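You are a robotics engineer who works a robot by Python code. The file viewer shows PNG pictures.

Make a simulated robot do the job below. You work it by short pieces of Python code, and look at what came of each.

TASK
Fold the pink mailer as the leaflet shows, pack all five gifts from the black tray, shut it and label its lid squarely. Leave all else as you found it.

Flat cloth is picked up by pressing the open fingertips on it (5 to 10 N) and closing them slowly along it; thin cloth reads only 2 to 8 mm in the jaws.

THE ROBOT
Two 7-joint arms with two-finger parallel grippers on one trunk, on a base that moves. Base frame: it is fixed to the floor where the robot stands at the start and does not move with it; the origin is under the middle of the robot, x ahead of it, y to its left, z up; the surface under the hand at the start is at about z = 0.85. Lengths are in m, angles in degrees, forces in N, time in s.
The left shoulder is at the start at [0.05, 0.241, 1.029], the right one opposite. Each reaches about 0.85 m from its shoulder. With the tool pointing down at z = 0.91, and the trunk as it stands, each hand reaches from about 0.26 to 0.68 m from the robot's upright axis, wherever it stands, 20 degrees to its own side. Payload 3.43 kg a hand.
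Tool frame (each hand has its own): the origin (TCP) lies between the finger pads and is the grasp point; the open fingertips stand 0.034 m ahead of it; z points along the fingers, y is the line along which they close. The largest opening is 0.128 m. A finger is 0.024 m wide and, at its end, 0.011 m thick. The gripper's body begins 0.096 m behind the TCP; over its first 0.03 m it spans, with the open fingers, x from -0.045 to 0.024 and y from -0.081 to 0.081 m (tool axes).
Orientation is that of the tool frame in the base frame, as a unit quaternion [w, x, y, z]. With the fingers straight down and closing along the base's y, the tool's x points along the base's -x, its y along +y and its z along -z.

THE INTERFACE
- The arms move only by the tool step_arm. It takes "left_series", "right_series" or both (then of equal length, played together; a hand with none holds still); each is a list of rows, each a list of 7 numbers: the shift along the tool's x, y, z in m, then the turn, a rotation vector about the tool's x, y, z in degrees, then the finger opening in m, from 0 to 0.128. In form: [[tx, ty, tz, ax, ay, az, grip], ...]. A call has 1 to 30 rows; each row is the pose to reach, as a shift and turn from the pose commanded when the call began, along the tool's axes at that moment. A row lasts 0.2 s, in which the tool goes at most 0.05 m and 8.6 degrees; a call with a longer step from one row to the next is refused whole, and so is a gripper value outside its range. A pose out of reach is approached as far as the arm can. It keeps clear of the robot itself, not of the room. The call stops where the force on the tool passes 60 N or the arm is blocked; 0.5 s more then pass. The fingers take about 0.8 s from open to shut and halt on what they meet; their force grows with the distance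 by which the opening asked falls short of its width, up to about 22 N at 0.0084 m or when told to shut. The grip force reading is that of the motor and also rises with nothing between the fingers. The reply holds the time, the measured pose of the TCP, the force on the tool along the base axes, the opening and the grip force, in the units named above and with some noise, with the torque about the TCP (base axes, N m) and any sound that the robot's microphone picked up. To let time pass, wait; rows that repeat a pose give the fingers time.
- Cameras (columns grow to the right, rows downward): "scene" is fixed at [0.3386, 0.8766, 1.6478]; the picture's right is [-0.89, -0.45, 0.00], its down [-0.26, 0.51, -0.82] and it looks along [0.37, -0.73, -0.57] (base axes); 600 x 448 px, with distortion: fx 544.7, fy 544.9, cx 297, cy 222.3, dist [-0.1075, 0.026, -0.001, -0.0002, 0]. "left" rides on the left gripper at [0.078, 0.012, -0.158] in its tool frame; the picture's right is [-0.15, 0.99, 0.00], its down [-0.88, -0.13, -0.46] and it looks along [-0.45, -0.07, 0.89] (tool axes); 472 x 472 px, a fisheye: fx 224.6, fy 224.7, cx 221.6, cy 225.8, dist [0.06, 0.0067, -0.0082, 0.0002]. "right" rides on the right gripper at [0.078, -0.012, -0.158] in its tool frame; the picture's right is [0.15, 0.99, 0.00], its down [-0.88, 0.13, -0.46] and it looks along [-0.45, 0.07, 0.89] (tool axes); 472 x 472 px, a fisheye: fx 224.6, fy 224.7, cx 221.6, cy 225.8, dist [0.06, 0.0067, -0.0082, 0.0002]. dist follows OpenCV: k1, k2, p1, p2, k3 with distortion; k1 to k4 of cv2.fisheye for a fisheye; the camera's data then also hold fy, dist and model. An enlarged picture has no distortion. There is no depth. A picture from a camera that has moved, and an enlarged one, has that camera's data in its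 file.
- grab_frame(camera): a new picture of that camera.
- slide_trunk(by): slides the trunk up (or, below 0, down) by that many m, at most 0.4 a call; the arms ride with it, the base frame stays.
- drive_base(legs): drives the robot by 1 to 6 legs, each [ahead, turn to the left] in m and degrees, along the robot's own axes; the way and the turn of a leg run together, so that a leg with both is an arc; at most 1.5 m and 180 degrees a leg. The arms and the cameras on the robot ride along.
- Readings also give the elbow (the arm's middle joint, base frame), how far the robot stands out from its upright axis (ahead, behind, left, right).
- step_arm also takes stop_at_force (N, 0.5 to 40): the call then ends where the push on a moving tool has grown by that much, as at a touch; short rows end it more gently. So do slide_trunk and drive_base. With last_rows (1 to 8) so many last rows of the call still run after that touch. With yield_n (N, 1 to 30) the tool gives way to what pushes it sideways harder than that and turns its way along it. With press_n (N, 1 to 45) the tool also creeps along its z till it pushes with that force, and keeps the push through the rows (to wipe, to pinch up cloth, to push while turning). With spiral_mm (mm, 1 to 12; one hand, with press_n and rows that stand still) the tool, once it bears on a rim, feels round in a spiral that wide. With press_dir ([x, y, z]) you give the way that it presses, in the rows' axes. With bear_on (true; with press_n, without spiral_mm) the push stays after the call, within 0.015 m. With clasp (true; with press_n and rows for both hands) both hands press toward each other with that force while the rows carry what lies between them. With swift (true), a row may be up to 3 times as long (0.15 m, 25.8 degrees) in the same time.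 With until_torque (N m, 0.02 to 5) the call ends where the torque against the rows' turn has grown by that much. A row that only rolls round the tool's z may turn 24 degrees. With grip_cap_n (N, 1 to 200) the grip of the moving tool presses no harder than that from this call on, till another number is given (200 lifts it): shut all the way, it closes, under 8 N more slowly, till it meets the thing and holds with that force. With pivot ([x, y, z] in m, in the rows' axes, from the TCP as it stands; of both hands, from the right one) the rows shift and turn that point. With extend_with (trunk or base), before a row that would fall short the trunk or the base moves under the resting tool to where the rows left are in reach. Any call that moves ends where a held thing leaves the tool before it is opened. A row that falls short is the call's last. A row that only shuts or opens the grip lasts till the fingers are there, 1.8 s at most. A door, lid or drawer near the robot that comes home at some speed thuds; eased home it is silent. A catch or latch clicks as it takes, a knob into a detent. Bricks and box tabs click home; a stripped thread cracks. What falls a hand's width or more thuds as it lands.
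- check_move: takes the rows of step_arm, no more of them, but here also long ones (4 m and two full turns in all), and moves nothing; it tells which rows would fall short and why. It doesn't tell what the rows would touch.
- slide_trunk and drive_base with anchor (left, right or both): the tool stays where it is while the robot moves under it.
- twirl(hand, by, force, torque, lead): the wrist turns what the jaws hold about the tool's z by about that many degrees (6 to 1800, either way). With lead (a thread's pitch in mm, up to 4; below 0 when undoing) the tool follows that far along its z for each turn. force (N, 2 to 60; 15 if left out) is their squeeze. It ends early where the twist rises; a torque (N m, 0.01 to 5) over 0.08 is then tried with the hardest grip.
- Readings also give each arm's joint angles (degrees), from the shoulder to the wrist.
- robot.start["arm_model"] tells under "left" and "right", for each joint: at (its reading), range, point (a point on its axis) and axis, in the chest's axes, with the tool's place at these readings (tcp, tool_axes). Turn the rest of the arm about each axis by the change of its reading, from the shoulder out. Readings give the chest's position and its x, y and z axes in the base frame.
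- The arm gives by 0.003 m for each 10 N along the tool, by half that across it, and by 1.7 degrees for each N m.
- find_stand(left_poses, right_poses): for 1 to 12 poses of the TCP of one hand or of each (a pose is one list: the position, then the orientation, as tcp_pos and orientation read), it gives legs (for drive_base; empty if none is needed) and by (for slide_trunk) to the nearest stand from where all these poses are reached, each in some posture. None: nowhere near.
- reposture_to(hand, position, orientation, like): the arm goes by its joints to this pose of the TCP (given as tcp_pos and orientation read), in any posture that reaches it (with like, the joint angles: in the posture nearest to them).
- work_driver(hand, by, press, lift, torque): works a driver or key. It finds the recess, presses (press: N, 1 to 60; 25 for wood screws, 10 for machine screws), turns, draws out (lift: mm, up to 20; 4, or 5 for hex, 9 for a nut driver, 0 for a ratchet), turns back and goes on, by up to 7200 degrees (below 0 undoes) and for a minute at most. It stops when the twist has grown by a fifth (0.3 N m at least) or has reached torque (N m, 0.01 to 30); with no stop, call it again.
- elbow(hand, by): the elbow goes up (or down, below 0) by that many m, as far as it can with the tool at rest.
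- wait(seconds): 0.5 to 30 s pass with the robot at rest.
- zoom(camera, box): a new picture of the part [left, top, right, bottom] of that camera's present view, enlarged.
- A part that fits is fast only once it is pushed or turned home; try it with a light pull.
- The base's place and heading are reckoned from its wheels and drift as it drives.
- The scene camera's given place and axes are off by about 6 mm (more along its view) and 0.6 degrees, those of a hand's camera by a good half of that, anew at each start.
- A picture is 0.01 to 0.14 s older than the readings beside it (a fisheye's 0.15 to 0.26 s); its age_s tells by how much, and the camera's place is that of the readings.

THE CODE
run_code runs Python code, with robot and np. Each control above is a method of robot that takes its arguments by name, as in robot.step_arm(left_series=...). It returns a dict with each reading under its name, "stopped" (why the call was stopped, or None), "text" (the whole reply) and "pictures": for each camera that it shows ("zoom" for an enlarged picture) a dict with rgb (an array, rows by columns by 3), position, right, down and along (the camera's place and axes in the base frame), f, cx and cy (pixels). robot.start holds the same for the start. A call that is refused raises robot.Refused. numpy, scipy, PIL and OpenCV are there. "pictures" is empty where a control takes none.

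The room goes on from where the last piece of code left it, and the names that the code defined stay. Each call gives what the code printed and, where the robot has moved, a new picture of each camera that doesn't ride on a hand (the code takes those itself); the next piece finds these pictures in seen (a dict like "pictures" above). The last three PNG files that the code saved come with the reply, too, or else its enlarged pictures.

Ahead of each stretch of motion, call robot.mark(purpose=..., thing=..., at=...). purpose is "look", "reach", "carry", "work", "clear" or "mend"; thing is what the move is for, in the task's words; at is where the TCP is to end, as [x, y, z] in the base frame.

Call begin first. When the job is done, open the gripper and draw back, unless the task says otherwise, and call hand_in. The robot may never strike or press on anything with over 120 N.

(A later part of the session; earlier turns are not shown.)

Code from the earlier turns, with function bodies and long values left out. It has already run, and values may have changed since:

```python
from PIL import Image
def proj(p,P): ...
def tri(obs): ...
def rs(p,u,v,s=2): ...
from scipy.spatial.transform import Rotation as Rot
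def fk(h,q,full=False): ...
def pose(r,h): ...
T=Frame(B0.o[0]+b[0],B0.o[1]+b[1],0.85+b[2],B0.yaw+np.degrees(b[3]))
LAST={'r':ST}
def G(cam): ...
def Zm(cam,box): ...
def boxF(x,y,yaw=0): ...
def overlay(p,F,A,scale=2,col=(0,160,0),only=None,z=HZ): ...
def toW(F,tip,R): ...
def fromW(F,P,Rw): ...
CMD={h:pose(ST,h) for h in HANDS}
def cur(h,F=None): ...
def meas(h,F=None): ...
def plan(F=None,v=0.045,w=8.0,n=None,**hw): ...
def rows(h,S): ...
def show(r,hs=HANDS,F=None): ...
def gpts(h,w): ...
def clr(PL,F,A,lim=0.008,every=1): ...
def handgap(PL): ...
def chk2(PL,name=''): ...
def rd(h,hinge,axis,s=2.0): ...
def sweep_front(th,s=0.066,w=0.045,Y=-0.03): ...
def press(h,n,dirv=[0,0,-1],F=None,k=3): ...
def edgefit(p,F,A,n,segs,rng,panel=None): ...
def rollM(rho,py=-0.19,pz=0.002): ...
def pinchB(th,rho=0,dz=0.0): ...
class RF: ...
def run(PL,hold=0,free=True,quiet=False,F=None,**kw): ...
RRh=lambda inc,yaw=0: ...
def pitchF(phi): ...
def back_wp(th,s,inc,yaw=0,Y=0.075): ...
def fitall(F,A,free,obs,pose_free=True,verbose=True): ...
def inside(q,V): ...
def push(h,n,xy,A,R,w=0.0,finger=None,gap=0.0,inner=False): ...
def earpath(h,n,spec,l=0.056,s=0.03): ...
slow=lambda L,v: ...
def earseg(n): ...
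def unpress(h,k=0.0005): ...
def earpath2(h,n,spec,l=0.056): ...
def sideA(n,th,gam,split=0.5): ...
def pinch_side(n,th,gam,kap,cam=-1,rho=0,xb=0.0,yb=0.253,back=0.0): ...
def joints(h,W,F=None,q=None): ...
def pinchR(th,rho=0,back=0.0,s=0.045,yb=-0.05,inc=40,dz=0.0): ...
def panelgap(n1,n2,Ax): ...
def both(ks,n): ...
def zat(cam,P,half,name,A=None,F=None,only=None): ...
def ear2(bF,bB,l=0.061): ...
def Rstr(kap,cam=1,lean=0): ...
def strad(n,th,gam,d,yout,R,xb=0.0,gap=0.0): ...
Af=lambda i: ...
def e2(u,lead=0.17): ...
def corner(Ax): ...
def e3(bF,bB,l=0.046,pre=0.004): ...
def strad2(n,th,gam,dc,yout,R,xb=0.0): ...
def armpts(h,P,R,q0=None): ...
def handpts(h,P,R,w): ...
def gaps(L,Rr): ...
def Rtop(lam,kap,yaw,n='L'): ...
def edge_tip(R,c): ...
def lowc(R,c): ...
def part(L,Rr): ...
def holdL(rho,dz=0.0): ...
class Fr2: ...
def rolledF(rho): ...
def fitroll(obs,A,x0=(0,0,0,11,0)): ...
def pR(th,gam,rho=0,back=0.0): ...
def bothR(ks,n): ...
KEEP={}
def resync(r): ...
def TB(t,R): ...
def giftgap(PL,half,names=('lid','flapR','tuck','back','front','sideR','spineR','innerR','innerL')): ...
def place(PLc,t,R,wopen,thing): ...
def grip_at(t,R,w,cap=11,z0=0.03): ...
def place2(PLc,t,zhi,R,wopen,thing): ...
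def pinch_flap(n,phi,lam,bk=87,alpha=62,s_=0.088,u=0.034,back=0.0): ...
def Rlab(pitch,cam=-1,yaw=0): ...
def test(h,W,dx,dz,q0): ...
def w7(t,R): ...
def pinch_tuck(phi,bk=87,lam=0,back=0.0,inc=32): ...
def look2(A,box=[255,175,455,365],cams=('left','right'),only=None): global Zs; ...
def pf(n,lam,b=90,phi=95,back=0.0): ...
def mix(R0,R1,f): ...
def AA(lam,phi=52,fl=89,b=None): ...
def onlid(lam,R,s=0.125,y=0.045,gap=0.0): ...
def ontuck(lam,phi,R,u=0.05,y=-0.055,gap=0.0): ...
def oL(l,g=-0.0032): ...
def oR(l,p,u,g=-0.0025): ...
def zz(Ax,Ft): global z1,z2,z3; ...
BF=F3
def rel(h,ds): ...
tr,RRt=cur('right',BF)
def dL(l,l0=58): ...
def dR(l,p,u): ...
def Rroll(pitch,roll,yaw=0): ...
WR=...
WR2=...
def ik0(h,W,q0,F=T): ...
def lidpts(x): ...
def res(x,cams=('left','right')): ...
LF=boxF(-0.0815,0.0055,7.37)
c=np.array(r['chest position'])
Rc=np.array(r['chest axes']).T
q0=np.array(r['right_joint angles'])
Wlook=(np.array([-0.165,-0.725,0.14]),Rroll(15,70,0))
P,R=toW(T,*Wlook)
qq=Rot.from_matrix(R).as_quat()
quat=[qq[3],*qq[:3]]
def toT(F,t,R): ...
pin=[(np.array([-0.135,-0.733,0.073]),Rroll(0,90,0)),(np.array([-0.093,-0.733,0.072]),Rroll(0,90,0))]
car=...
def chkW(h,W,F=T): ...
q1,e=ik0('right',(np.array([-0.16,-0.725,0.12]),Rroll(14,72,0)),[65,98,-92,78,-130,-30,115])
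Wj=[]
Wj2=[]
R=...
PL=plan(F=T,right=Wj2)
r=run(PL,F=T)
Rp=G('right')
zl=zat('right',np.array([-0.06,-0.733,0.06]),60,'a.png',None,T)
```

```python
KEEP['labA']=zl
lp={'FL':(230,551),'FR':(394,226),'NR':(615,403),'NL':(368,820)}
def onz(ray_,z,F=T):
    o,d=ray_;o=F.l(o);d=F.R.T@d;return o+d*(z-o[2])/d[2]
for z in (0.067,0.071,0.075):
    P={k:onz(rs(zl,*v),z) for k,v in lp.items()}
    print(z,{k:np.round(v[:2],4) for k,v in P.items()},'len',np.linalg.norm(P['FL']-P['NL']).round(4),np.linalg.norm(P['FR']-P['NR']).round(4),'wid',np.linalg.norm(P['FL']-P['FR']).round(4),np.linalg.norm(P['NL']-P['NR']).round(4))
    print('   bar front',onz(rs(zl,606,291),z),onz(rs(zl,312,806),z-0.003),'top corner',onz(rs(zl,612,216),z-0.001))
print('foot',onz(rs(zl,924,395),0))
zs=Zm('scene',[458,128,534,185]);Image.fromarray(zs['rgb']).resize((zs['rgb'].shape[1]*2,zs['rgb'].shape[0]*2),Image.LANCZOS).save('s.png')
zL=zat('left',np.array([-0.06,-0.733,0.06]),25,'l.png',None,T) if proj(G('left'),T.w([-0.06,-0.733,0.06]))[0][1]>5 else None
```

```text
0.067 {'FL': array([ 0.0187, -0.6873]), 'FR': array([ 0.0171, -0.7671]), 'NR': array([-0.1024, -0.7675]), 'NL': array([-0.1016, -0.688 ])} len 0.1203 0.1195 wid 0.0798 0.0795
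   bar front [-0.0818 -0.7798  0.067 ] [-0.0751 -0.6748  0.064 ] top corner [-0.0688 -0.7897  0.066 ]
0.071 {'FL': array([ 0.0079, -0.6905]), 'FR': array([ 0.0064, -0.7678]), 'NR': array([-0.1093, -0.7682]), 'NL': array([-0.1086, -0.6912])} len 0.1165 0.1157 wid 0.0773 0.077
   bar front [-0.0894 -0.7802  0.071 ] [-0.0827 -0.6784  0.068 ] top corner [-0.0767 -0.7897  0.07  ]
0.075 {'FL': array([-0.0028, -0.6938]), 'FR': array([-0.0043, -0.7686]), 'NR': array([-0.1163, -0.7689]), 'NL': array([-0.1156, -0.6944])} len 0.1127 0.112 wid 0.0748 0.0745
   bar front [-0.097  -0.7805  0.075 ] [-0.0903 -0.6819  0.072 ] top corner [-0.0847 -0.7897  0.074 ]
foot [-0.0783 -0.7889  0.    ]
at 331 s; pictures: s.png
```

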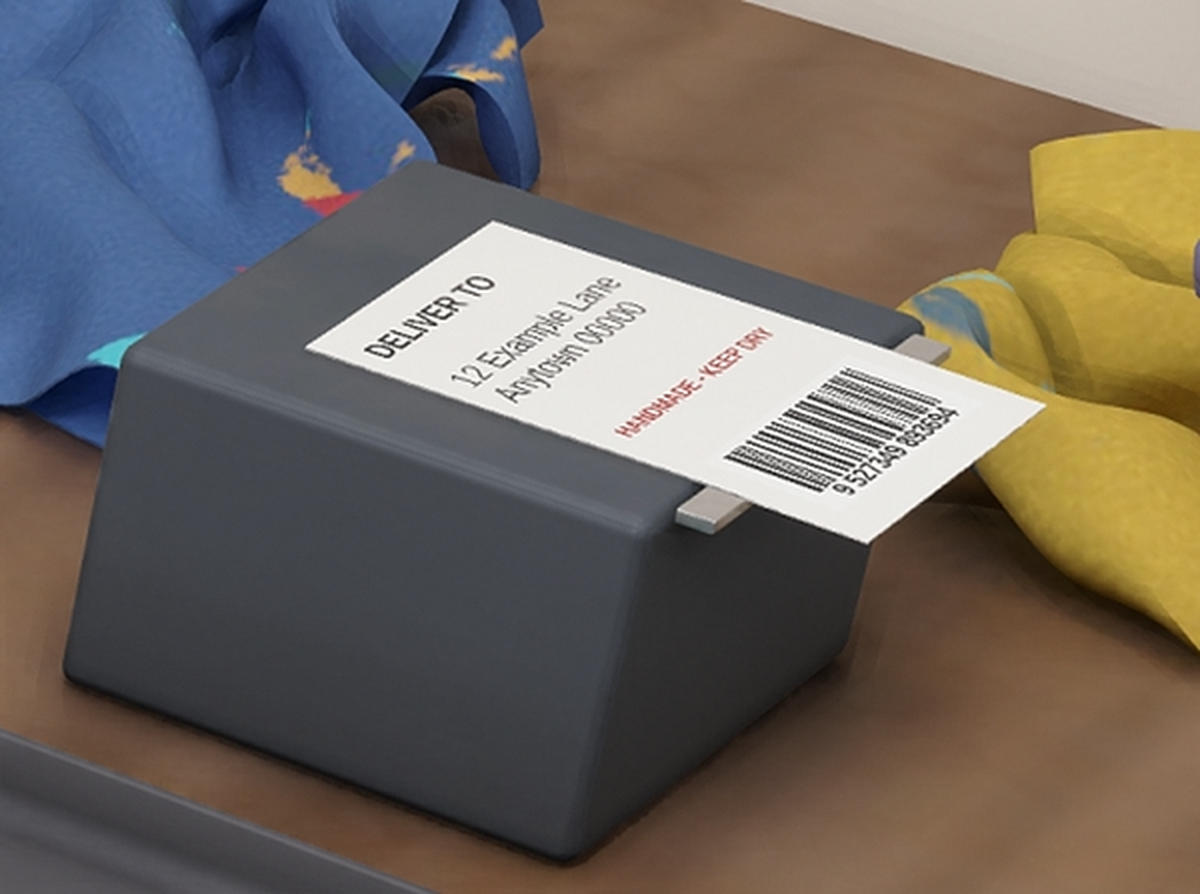

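```python
W=[(np.array([-0.145,-0.729,0.09]),Rroll(6,84,0),0.03),(np.array([-0.128,-0.7297,0.072]),Rroll(0,90,0),0.03)]
PL=plan(F=T,v=0.014,w=5,right=W);chk2(PL);clr(PL,BF,AA(91,88),0.02)
r=run(PL,F=T)
Rp=G('right');Image.fromarray(Rp['rgb']).resize((944,944),Image.LANCZOS).save('r.png')
zl2=zat('right',np.array([-0.09,-0.73,0.071]),50,'a.png',None,T)
zs=Zm('scene',[468,128,554,192]);Image.fromarray(zs['rgb']).resize((zs['rgb'].shape[1]*2,zs['rgb'].shape[0]*2),Image.LANCZOS).save('s.png')
```

```text
5 ['every row is in reach']
left tip [-0.0516  0.0375  0.1496] err mm [ 0.7  1.  -0.7] 0.9deg F [-0.  -0.2  0.2] w 0.0 gf 15.5 q [ 98  32 -87  65 -62  71 -42]
right tip [-0.1294 -0.7293  0.0736] err mm [-0.6  0.3  0.6] 0.5deg F [0.9 0.6 0. ] w 0.0297 gf 0.1 q [  77   88 -120   65 -112  -47  122]
t 332.0 stopped: None ["right joints allow a turn about the tool's z of: [50.0, -290.0]"]
at 332 s; pictures: scene, r.png, a.png, s.png
```

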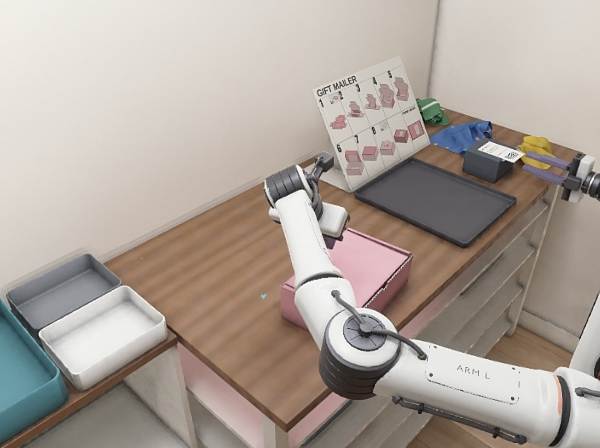

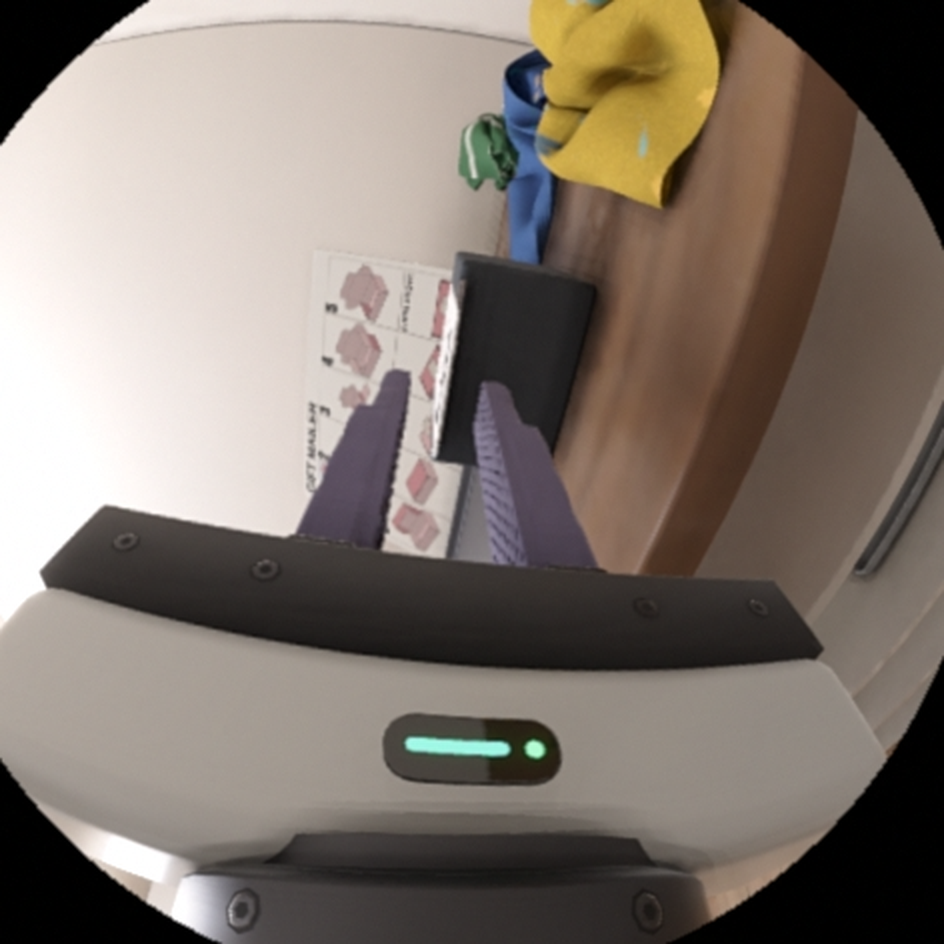

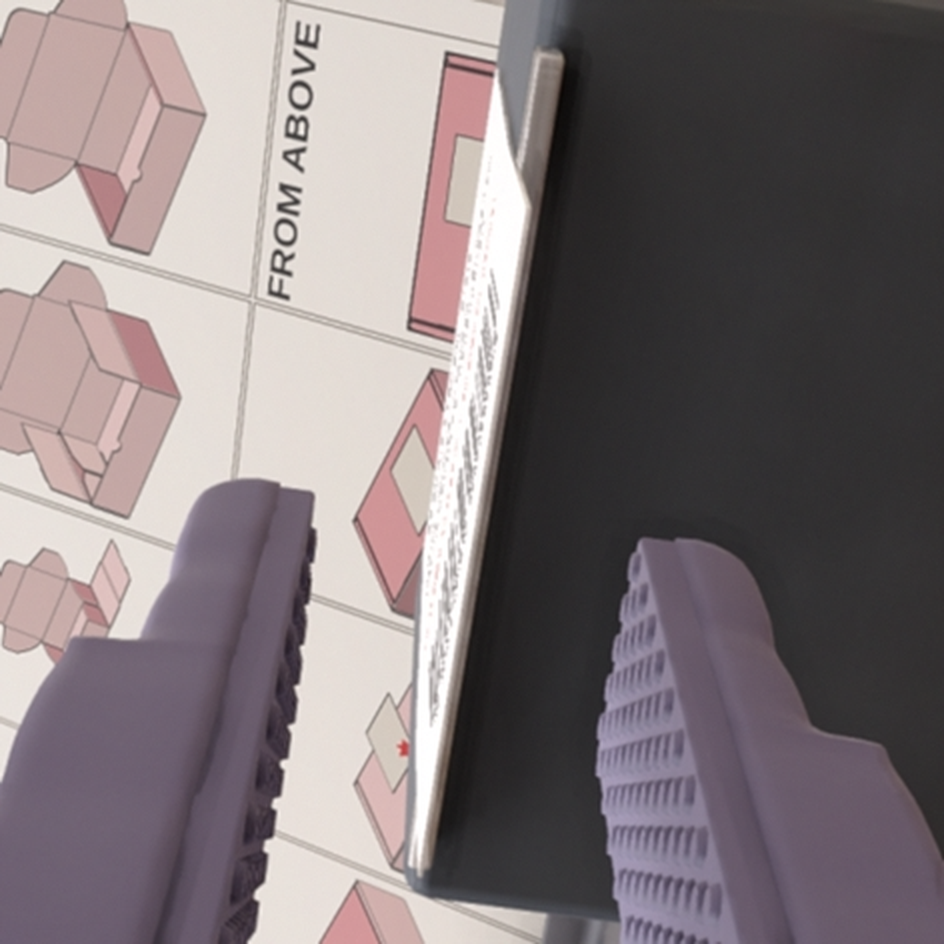

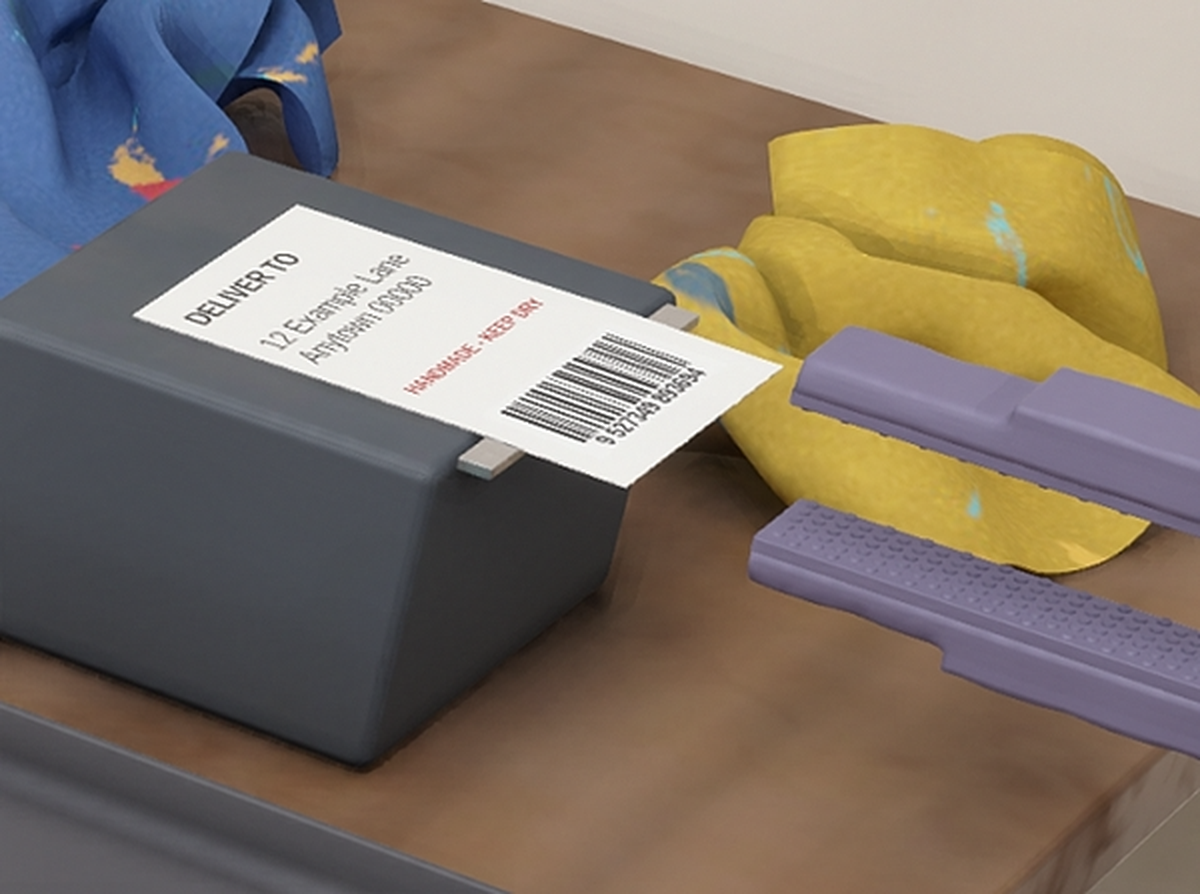

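```python
for k,a,b in [('NR',(615,403),(529,207)),('FR',(394,226),(497,70)),('NL',(368,820),(421,872)),('bar',(606,291),(556,52))]:
    P,e=tri([rs(zl,*a),rs(zl2,*b)]);print(k,T.l(P),np.round(e,4))
P,R=pose(LAST['r'],'right')
for sg,pxl in ((-1,(315,492)),(1,(641,540))):
    Q=P+R@np.array([0.012,sg*0.01485,0.034]);print(sg,(proj(zl2,Q)[0]+0.5)*2-0.5,pxl,T.l(Q))
print('f',zl2['f']*2)
# scene: label vs fingers
for nm,pxl,z in [('NL',(628,487),0.0715),('NR',(783,367),0.0715),('FL',(132,315),0.0715),('FR',(298,205),0.0715),('bar',(490,469),0.071),('lowpad L',(751,541),0.0736-0.0149),('lowpad R',(803,501),0.0736-0.0149),('uppad L',(791,402),0.0736+0.0149)]:
    print(nm,onz(rs(zs,*pxl),z))
```

```text
NR [-0.1111 -0.7677  0.0719] [0.0006 0.0006]
FR [ 0.0001 -0.7678  0.0733] [0.0005 0.0005]
NL [-0.1107 -0.6918  0.0721] [0.0004 0.0004]
bar [-0.0881 -0.7798  0.0703] [0.0003 0.0003]
-1 [319.2031 489.3776] (315, 492) [-0.1293 -0.7413  0.0885]
1 [623.0259 531.8365] (641, 540) [-0.1294 -0.7414  0.0588]
f 1999.4
NL [-0.1116 -0.6958  0.0715]
NR [-0.1114 -0.7718  0.0715]
FL [ 0.0033 -0.6972  0.0715]
FR [ 0.0029 -0.7736  0.0715]
bar [-0.0865 -0.6844  0.071 ]
lowpad L [-0.1327 -0.7157  0.0587]
lowpad R [-0.133  -0.7406  0.0587]
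uppad L [-0.131  -0.7224  0.0885]
at 332 s; pictures: none, as the robot has not moved
```

```python
t,R=cur('right',T);tm,Rm=meas('right',T);print(t,tm,np.round(Rm,3))
W=[(np.array([-0.108,-0.7302,0.0724]),Rroll(0,90,0),0.03),(np.array([-0.0935,-0.7302,0.0724]),Rroll(0,90,0),0.02)]
PL=plan(F=T,v=0.011,right=W)
PL['right']=[(P,R,0.03) for P,R,g in PL['right'][:-1]]+[PL['right'][-1]]
PL['right'].append((*PL['right'][-1][:2],0.0))
r=run(PL,F=T,free=False)
zl3=zat('right',np.array([-0.08,-0.73,0.071]),50,'a.png',None,T)
zs=Zm('scene',[468,128,554,192]);Image.fromarray(zs['rgb']).resize((zs['rgb'].shape[1]*2,zs['rgb'].shape[0]*2),Image.LANCZOS).save('s.png')
```

```text
[-0.1289 -0.7296  0.073 ] [-0.1294 -0.7293  0.0736] [[ 0.007 -0.001  1.   ]
 [-1.    -0.004  0.007]
 [ 0.004 -1.    -0.001]]
left tip [-0.0514  0.0377  0.1494] err mm [ 0.9  1.1 -0.9] 0.7deg F [-0.3 -0.3  0.2] w 0.0 gf 16.3 q [ 98  32 -87  65 -62  71 -42]
right tip [-0.0931 -0.7301  0.0739] err mm [0.4 0.1 1.5] 0.6deg F [ 0.5 -0.2  1.6] w 0.0005 gf 21.9 q [  76   82 -119   59 -112  -46  125]
t 333.8 stopped: None ["right joints allow a turn about the tool's z of: [40.0, -300.0]"]
at 334 s; pictures: scene, a.png, s.png
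```

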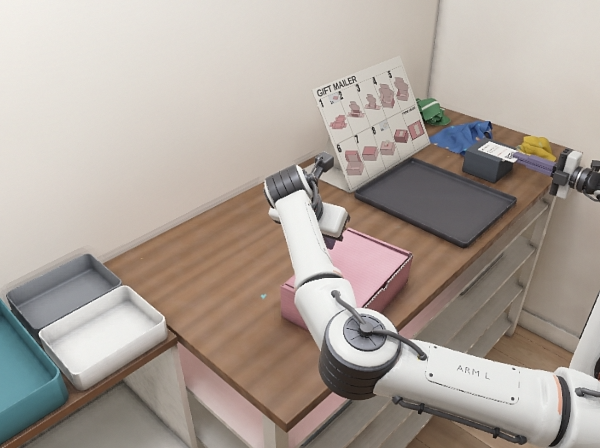

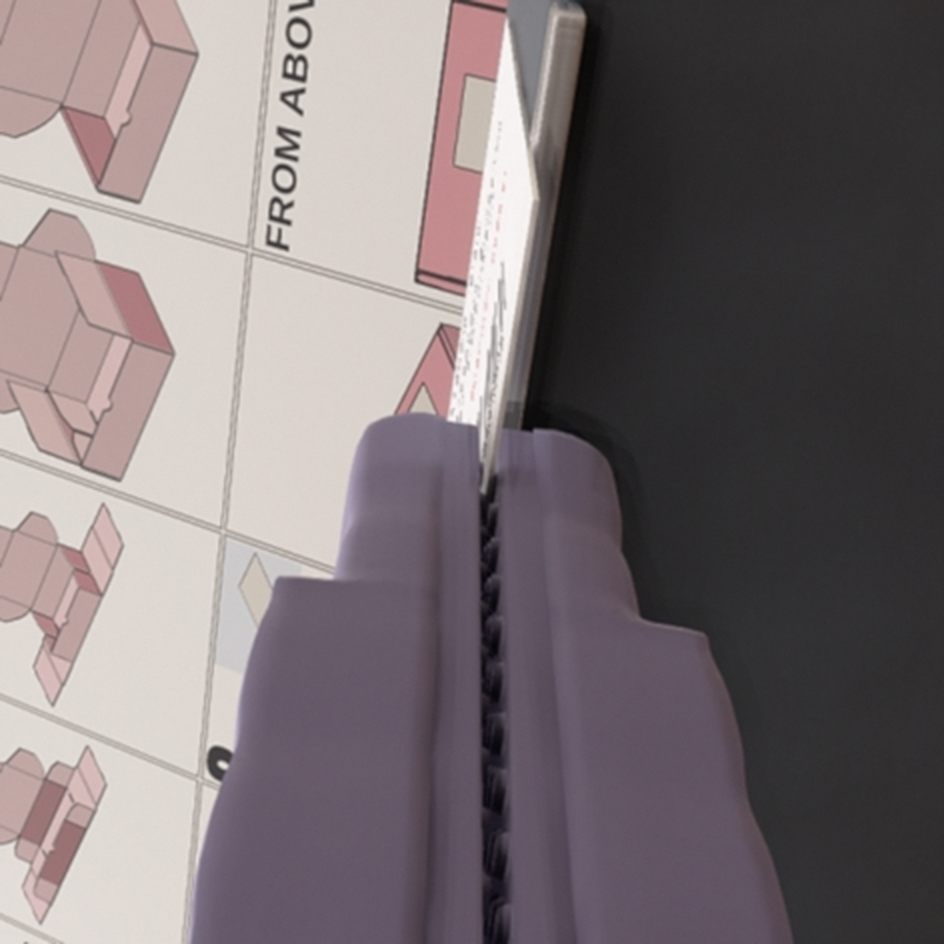

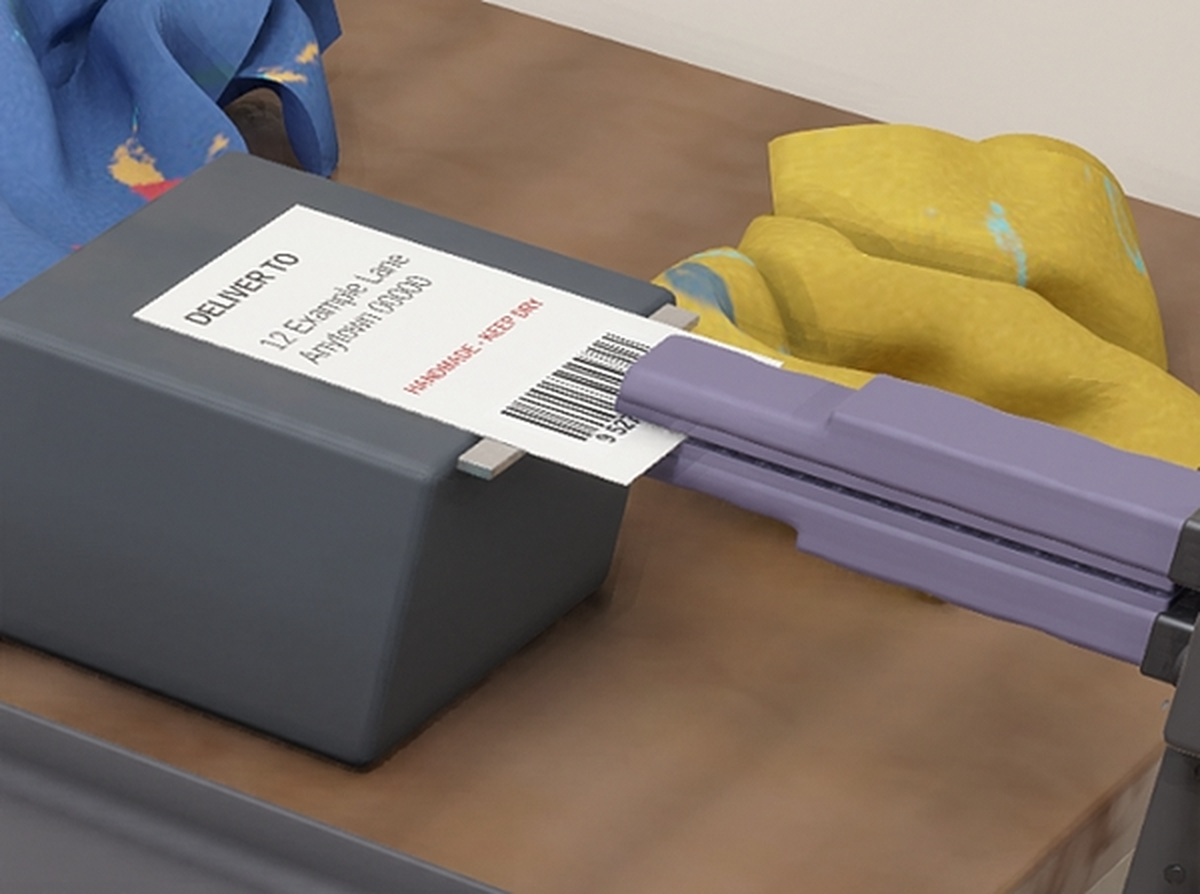

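```python
robot.mark(purpose='carry',thing='label',at=[float(x) for x in toW(LF,np.array([-0.04,0,0.095]),Rlab(8,-1))[0]])
t,R=cur('right',T)
W=[(t+[-0.004,0,0.003],R,0.0,0.0025),(t+[-0.018,0,0.012],R,0.0,0.005)]
PL=plan(F=T,right=W)
r=run(PL,F=T,free=False,stop_at_force=14)
zl3=zat('right',np.array([-0.08,-0.73,0.078]),60,'a.png',None,T)
zs=Zm('scene',[468,128,554,192]);Image.fromarray(zs['rgb']).resize((zs['rgb'].shape[1]*2,zs['rgb'].shape[0]*2),Image.LANCZOS).save('s.png')
```

```text
left tip [-0.0516  0.0375  0.1495] err mm [ 0.7  0.9 -0.8] 0.9deg F [-0.4  0.4  0. ] w 0.0 gf 16.1 q [ 98  32 -87  65 -62  71 -42]
right tip [-0.1126 -0.7303  0.0852] err mm [-1.1 -0.1  0.8] 0.7deg F [ 0.8 -0.2  0.3] w 0.0005 gf 21.8 q [  78   86 -117   64 -115  -44  125]
t 335.4 stopped: None ["right joints allow a turn about the tool's z of: [40.0, -290.0]"]
at 335 s; pictures: scene, a.png, s.png
```

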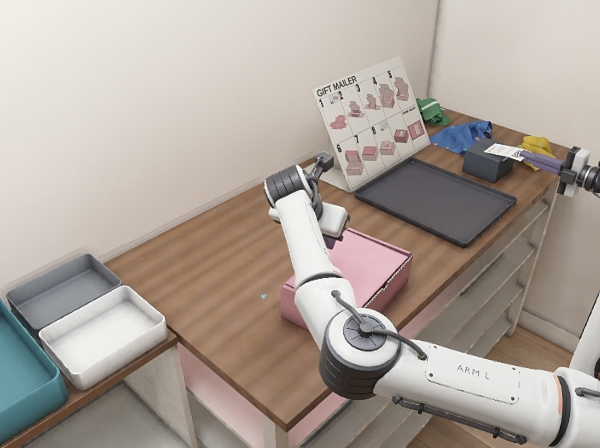

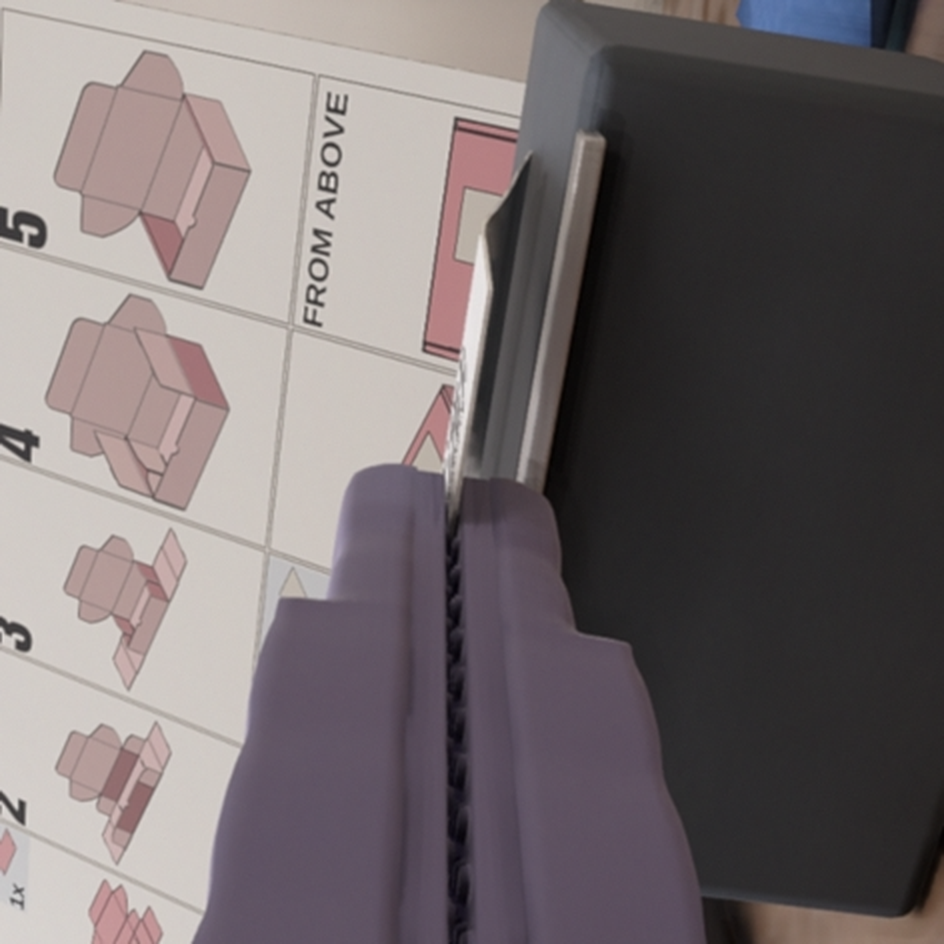

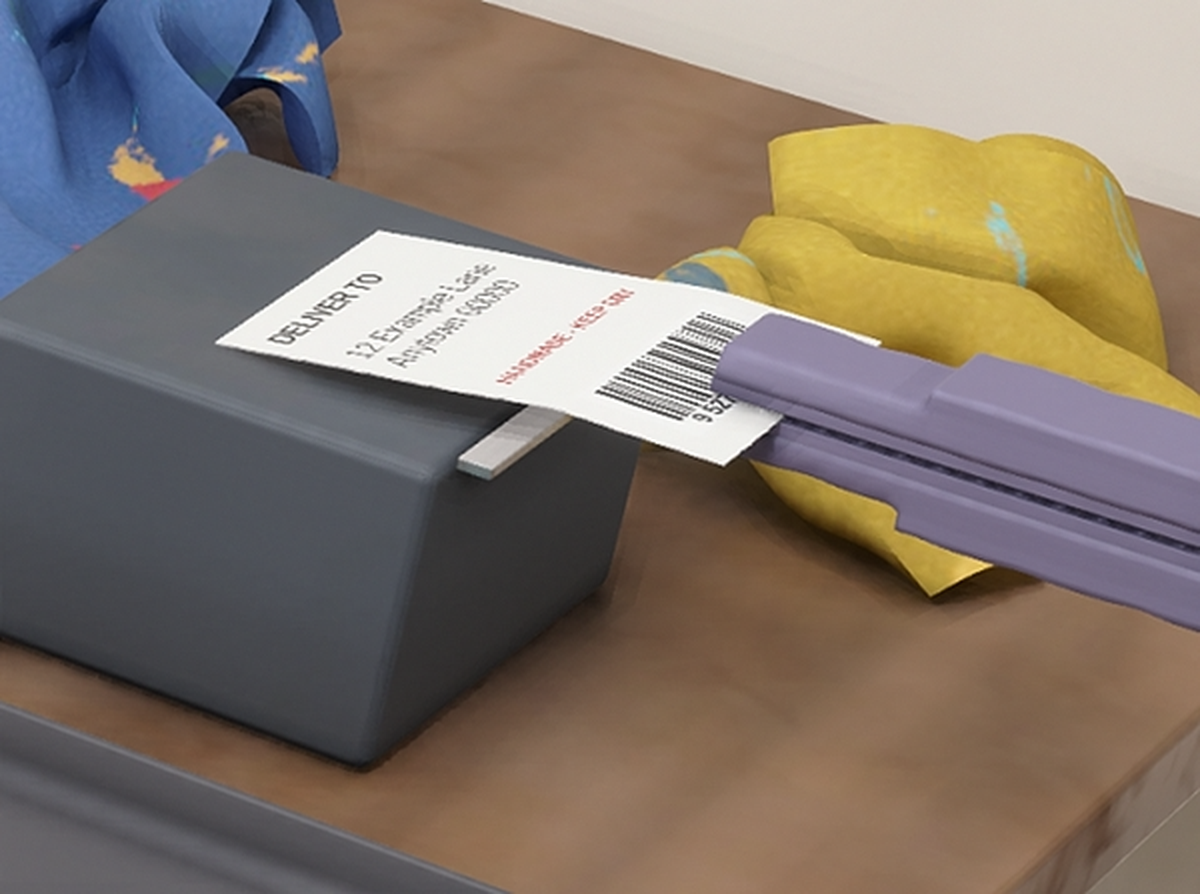

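```python
Wc=[(np.array([-0.135,-0.728,0.125]),Rlab(0,-1),0.0,0.02),(np.array([-0.14,-0.68,0.15]),Rlab(0,-1),0.0,0.03),(np.array([-0.135,-0.56,0.155]),Rlab(0,-1,1),0.0),(np.array([-0.125,-0.4,0.155]),Rlab(0,-1,3),0.0)]
rest=[(np.array([-0.12,-0.2,0.155]),Rlab(0,-1,5)),toT(LF,[-0.04,0,0.14],Rlab(0,-1)),toT(LF,[-0.04,0,0.098],Rlab(4,-1)),toT(LF,[-0.04,0,0.095],Rlab(8,-1)),toT(LF,[-0.09,0,0.1],Rlab(8,-1))]
print(chkW('right',[(w[0],w[1]) for w in Wc]+rest))
PL=plan(F=T,v=0.04,right=Wc)
r=run(PL,F=T)
print(chkW('right',rest))
t,R=cur('right',T)
zl3=zat('right',t+[0.045,0,-0.02],80,'a.png',None,T)
zs=zat('scene',t+[0.03,0,-0.01],32,'s.png',None,T)
zL=zat('left',t+[0.03,0,-0.01],45,'l.png',None,T) if proj(G('left'),T.w(t))[0][1]>5 else None
```

```text
every row is in reach
left tip [-0.0514  0.0375  0.1495] err mm [ 0.9  1.  -0.8] 0.9deg F [-0.4  0.2  0.7] w 0.0 gf 16.2 q [ 98  33 -87  66 -62  70 -42]
right tip [-0.129  -0.4012  0.155 ] err mm [-1.6 -0.2 -0.1] 0.8deg F [-0.  -0.7 -0.6] w 0.0005 gf 21.6 q [  88   91 -115  132  -40  -44   29]
t 338.5 stopped: None ["right joints allow a turn about the tool's z of: [140.0, -200.0]"]
every row is in reach
at 339 s; pictures: scene, a.png, s.png
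```

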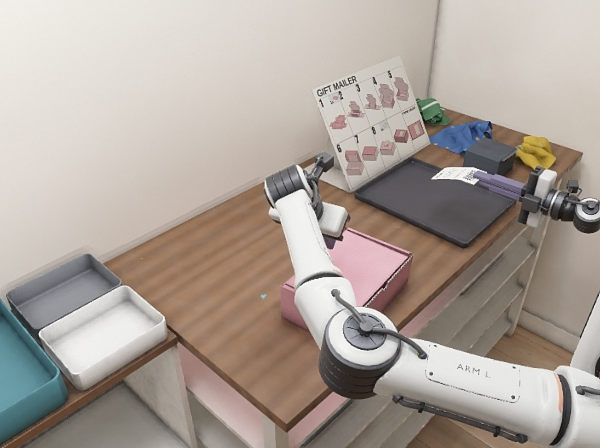

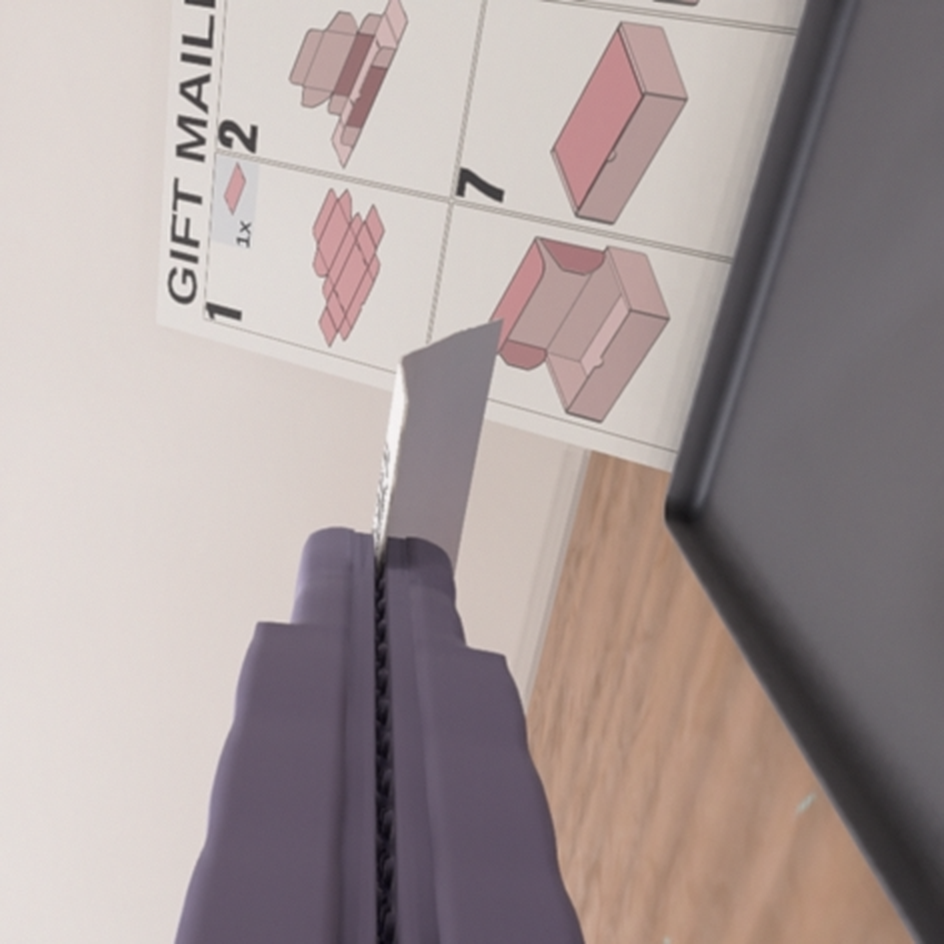

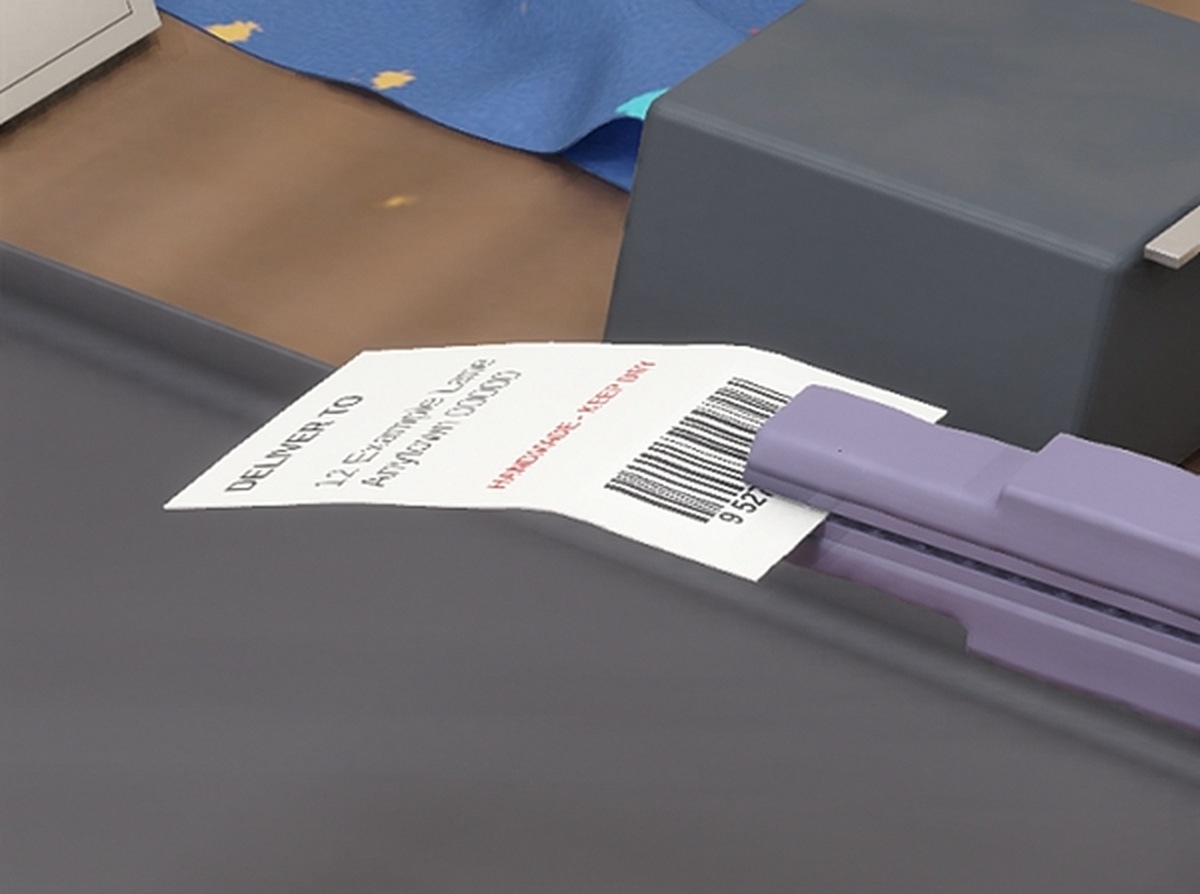

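```python
Wc=[(np.array([-0.122,-0.25,0.145]),Rlab(0,-1,5),0.0),(*toT(LF,[-0.035,-0.12,0.135],Rlab(0,-1)),0.0,0.035),(*toT(LF,[-0.035,-0.03,0.128],Rlab(0,-1)),0.0,0.028),(*toT(LF,[-0.035,0,0.124],Rlab(0,-1)),0.0,0.015)]
PL=plan(F=T,v=0.04,right=Wc);chk2(PL);handgap(PL)
BF=boxF(-0.0815-0.001,0.0055,7.37);clr(PL,BF,AA(91.5,88),0.015)
r=run(PL,F=LF)
Lp=G('left');Image.fromarray(Lp['rgb']).resize((944,944),Image.LANCZOS).save('l.png')
zL=zat('left',np.array([0.0,-0.02,0.1]),95,'a.png',None,LF)
zR=zat('right',np.array([0.0,0,0.10]),85,'b.png',None,LF)
```

```text
13 ['every row is in reach']
hand gap mm [380 341 302 263 229 195 160 130 106  86  70  65  60]
left tip [0.0341 0.0281 0.1494] err mm [ 1.1  1.  -0.9] 0.7deg F [-0.2 -0.6  0.1] w 0.0 gf 16.2 q [ 98  32 -87  65 -62  71 -42]
right tip [-0.0406  0.0018  0.1239] err mm [-2.2  0.9 -0.2] 0.7deg F [ 0.7 -0.1  0.9] w 0.0005 gf 22.1 q [  76   10 -105  112  -18  -98   11]
t 341.5 stopped: None ["right joints allow a turn about the tool's z of: [210.0, -150.0]"]
at 342 s; pictures: scene, l.png, a.png, b.png
```

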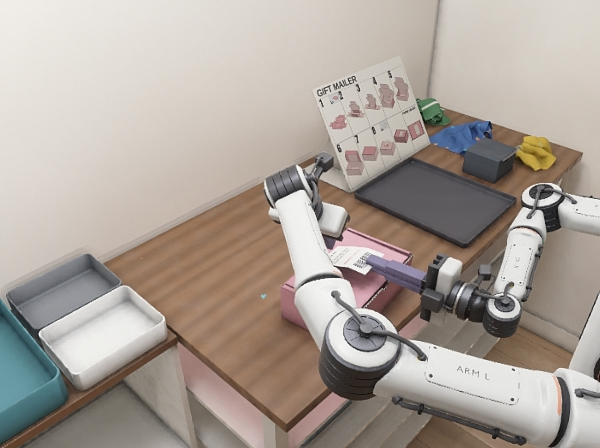

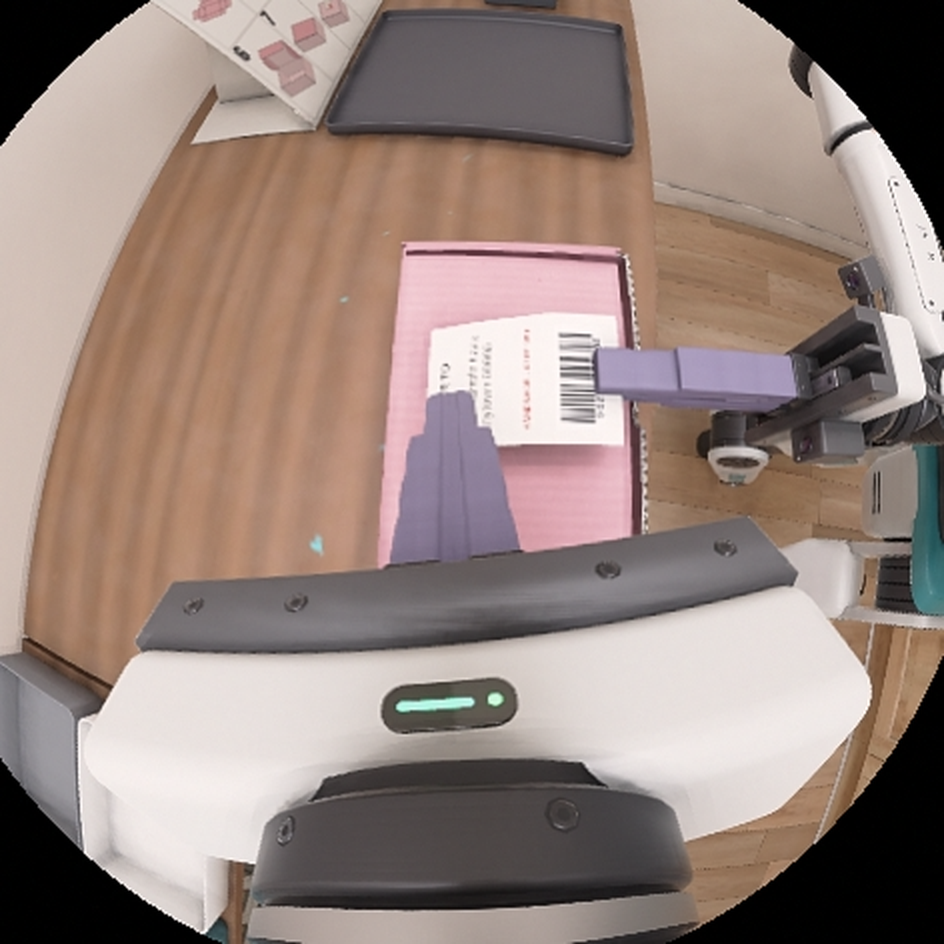

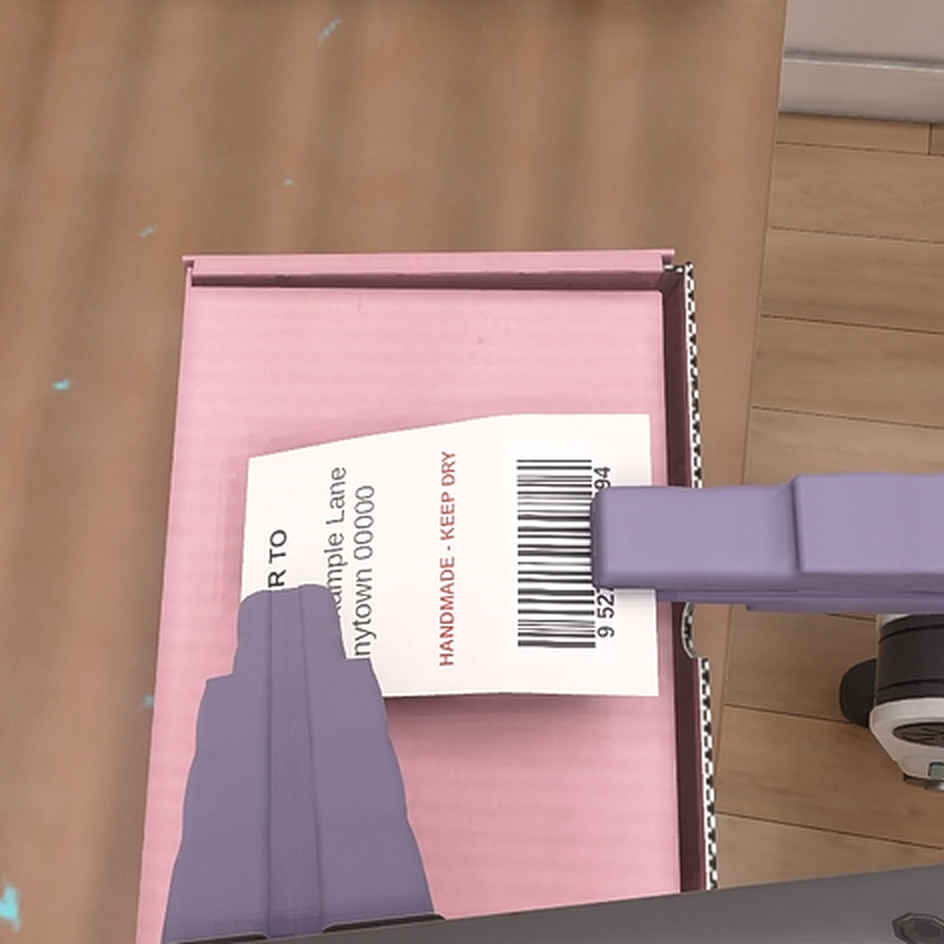

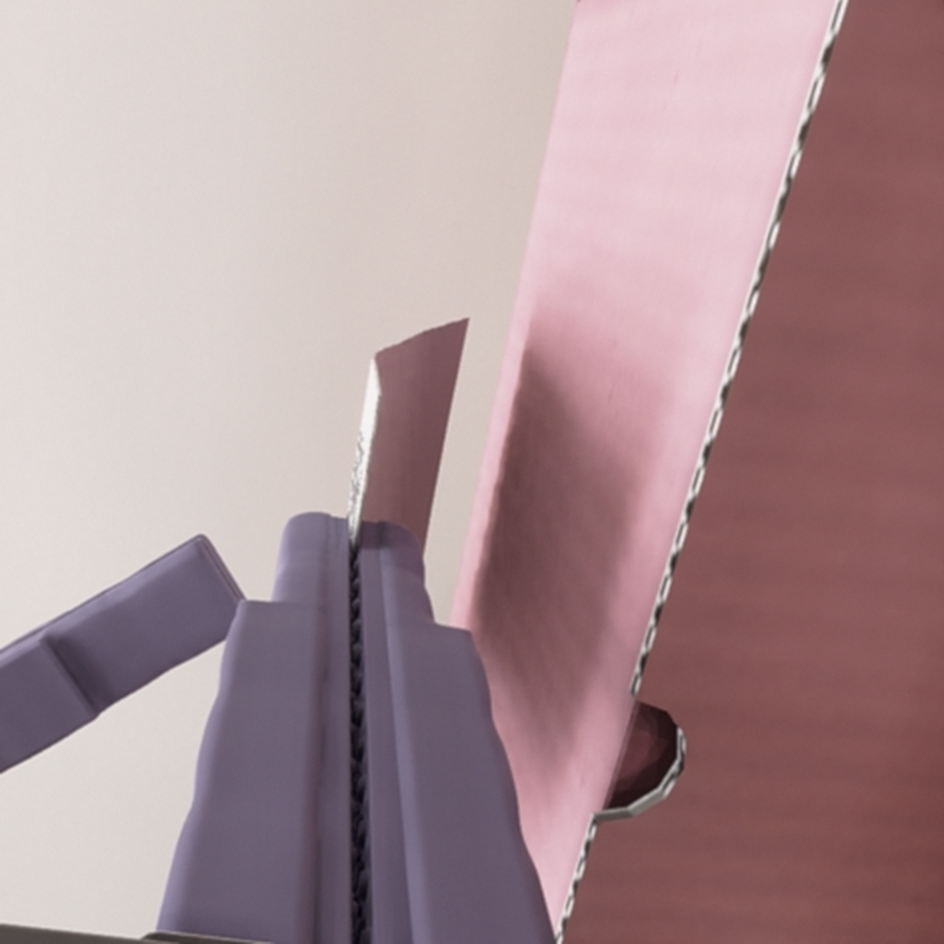

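```python
tm,Rm=meas('right',LF);print(tm,np.round(Rm,4),'yaw',np.degrees(np.arctan2(Rm[1,2],Rm[0,2])))
zt=tm[2]
for nm,pxl,z in [('NR',(650,414),zt),('NL',(658,696),zt),('H1R',(508,414),zt),('H1L',(510,692),zt),('FR',(248,458),zt-0.026),
   ('lid BR',(192,286),0.0838),('lid FR',(662,291),0.0795),('lid F2',(679,893),0.0795),('hinge out1',(186,290),0.0835),('hinge out2',(137,920),0.0835),('notch a',(684,603),0.083),('notch b',(706,657),0.083),('wall R b',(183,257),0.0872),('wall R f',(674,250),0.0872)]:
    print(nm,onz(rs(zL,*pxl),z,LF))
P,e=tri([rs(zL,248,458),rs(zR,469,318)]);print('FR tri',LF.l(P),e)
P,e=tri([rs(zL,650,414),rs(zR,380,392)]);print('NR tri',LF.l(P),e)
P,e=tri([rs(zL,508,414),rs(zR,373,357)]);print('H1R tri',LF.l(P),e)
```

```text
[-0.0406  0.0018  0.1239] [[ 0.01   -0.0071  0.9999]
 [-0.9999  0.0004  0.01  ]
 [-0.0005 -1.     -0.0071]] yaw 0.5733979098624784
NR [-0.0568 -0.0445  0.1239]
NL [-0.057   0.0318  0.1239]
H1R [-0.0199 -0.0443  0.1239]
H1L [-0.0207  0.032   0.1239]
FR [ 0.0534 -0.0437  0.0979]
lid BR [ 0.0779 -0.1123  0.0838]
lid FR [-0.0757 -0.112   0.0795]
lid F2 [-0.0755  0.0795  0.0795]
hinge out1 [ 0.0799 -0.111   0.0835]
hinge out2 [0.0801 0.0954 0.0835]
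notch a [-0.0782 -0.0057  0.083 ]
notch b [-0.084   0.0107  0.083 ]
wall R b [ 0.0809 -0.1207  0.0872]
wall R f [-0.0772 -0.121   0.0872]
FR tri [ 0.0522 -0.0381  0.0987] [np.float64(0.004698387413590002), np.float64(0.004698387413590079)]
NR tri [-0.0569 -0.0394  0.1245] [np.float64(0.00424193561670049), np.float64(0.004241935616700464)]
H1R tri [-0.0203 -0.0385  0.1247] [np.float64(0.004824855166709524), np.float64(0.004824855166709629)]
at 342 s; pictures: none, as the robot has not moved
```

```python
def onx(ray_,x,F):
    o,d=ray_;o=F.l(o);d=F.R.T@d;return o+d*(x-o[0])/d[0]
for nm,pxl,x in [('notch R',(637,699),-0.0845),('notch L',(598,818),-0.0845),('front top a',(841,5),-0.0845),('front top b',(562,940),-0.0845),('hinge a',(578,2),0.08),('hinge b',(452,620),0.08)]:
    print(nm,onx(rs(zR,*pxl),x,LF))
Rp=G('right');Image.fromarray(overlay(Rp,BF,AA(91.5,88),only=['lid','front','spineL','spineR'])).save('r.png')
zs=Zm('scene',[320,220,430,302]);Image.fromarray(overlay(zs,BF,AA(91.5,88),only=['lid','front','spineL','spineR'])).save('s.png')
print(LF.l(zL['position']),LF.l(zR['position']))
```

```text
notch R [-0.0845 -0.0022  0.0796]
notch L [-0.0845  0.0193  0.08  ]
front top a [-0.0845 -0.0901  0.0804]
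front top b [-0.0845  0.0442  0.0798]
hinge a [ 0.08   -0.1047  0.081 ]
hinge b [0.08   0.0576 0.0805]
[0.017  0.082  0.3551] [-0.2269 -0.0703  0.1341]
at 342 s; pictures: r.png, s.png
```

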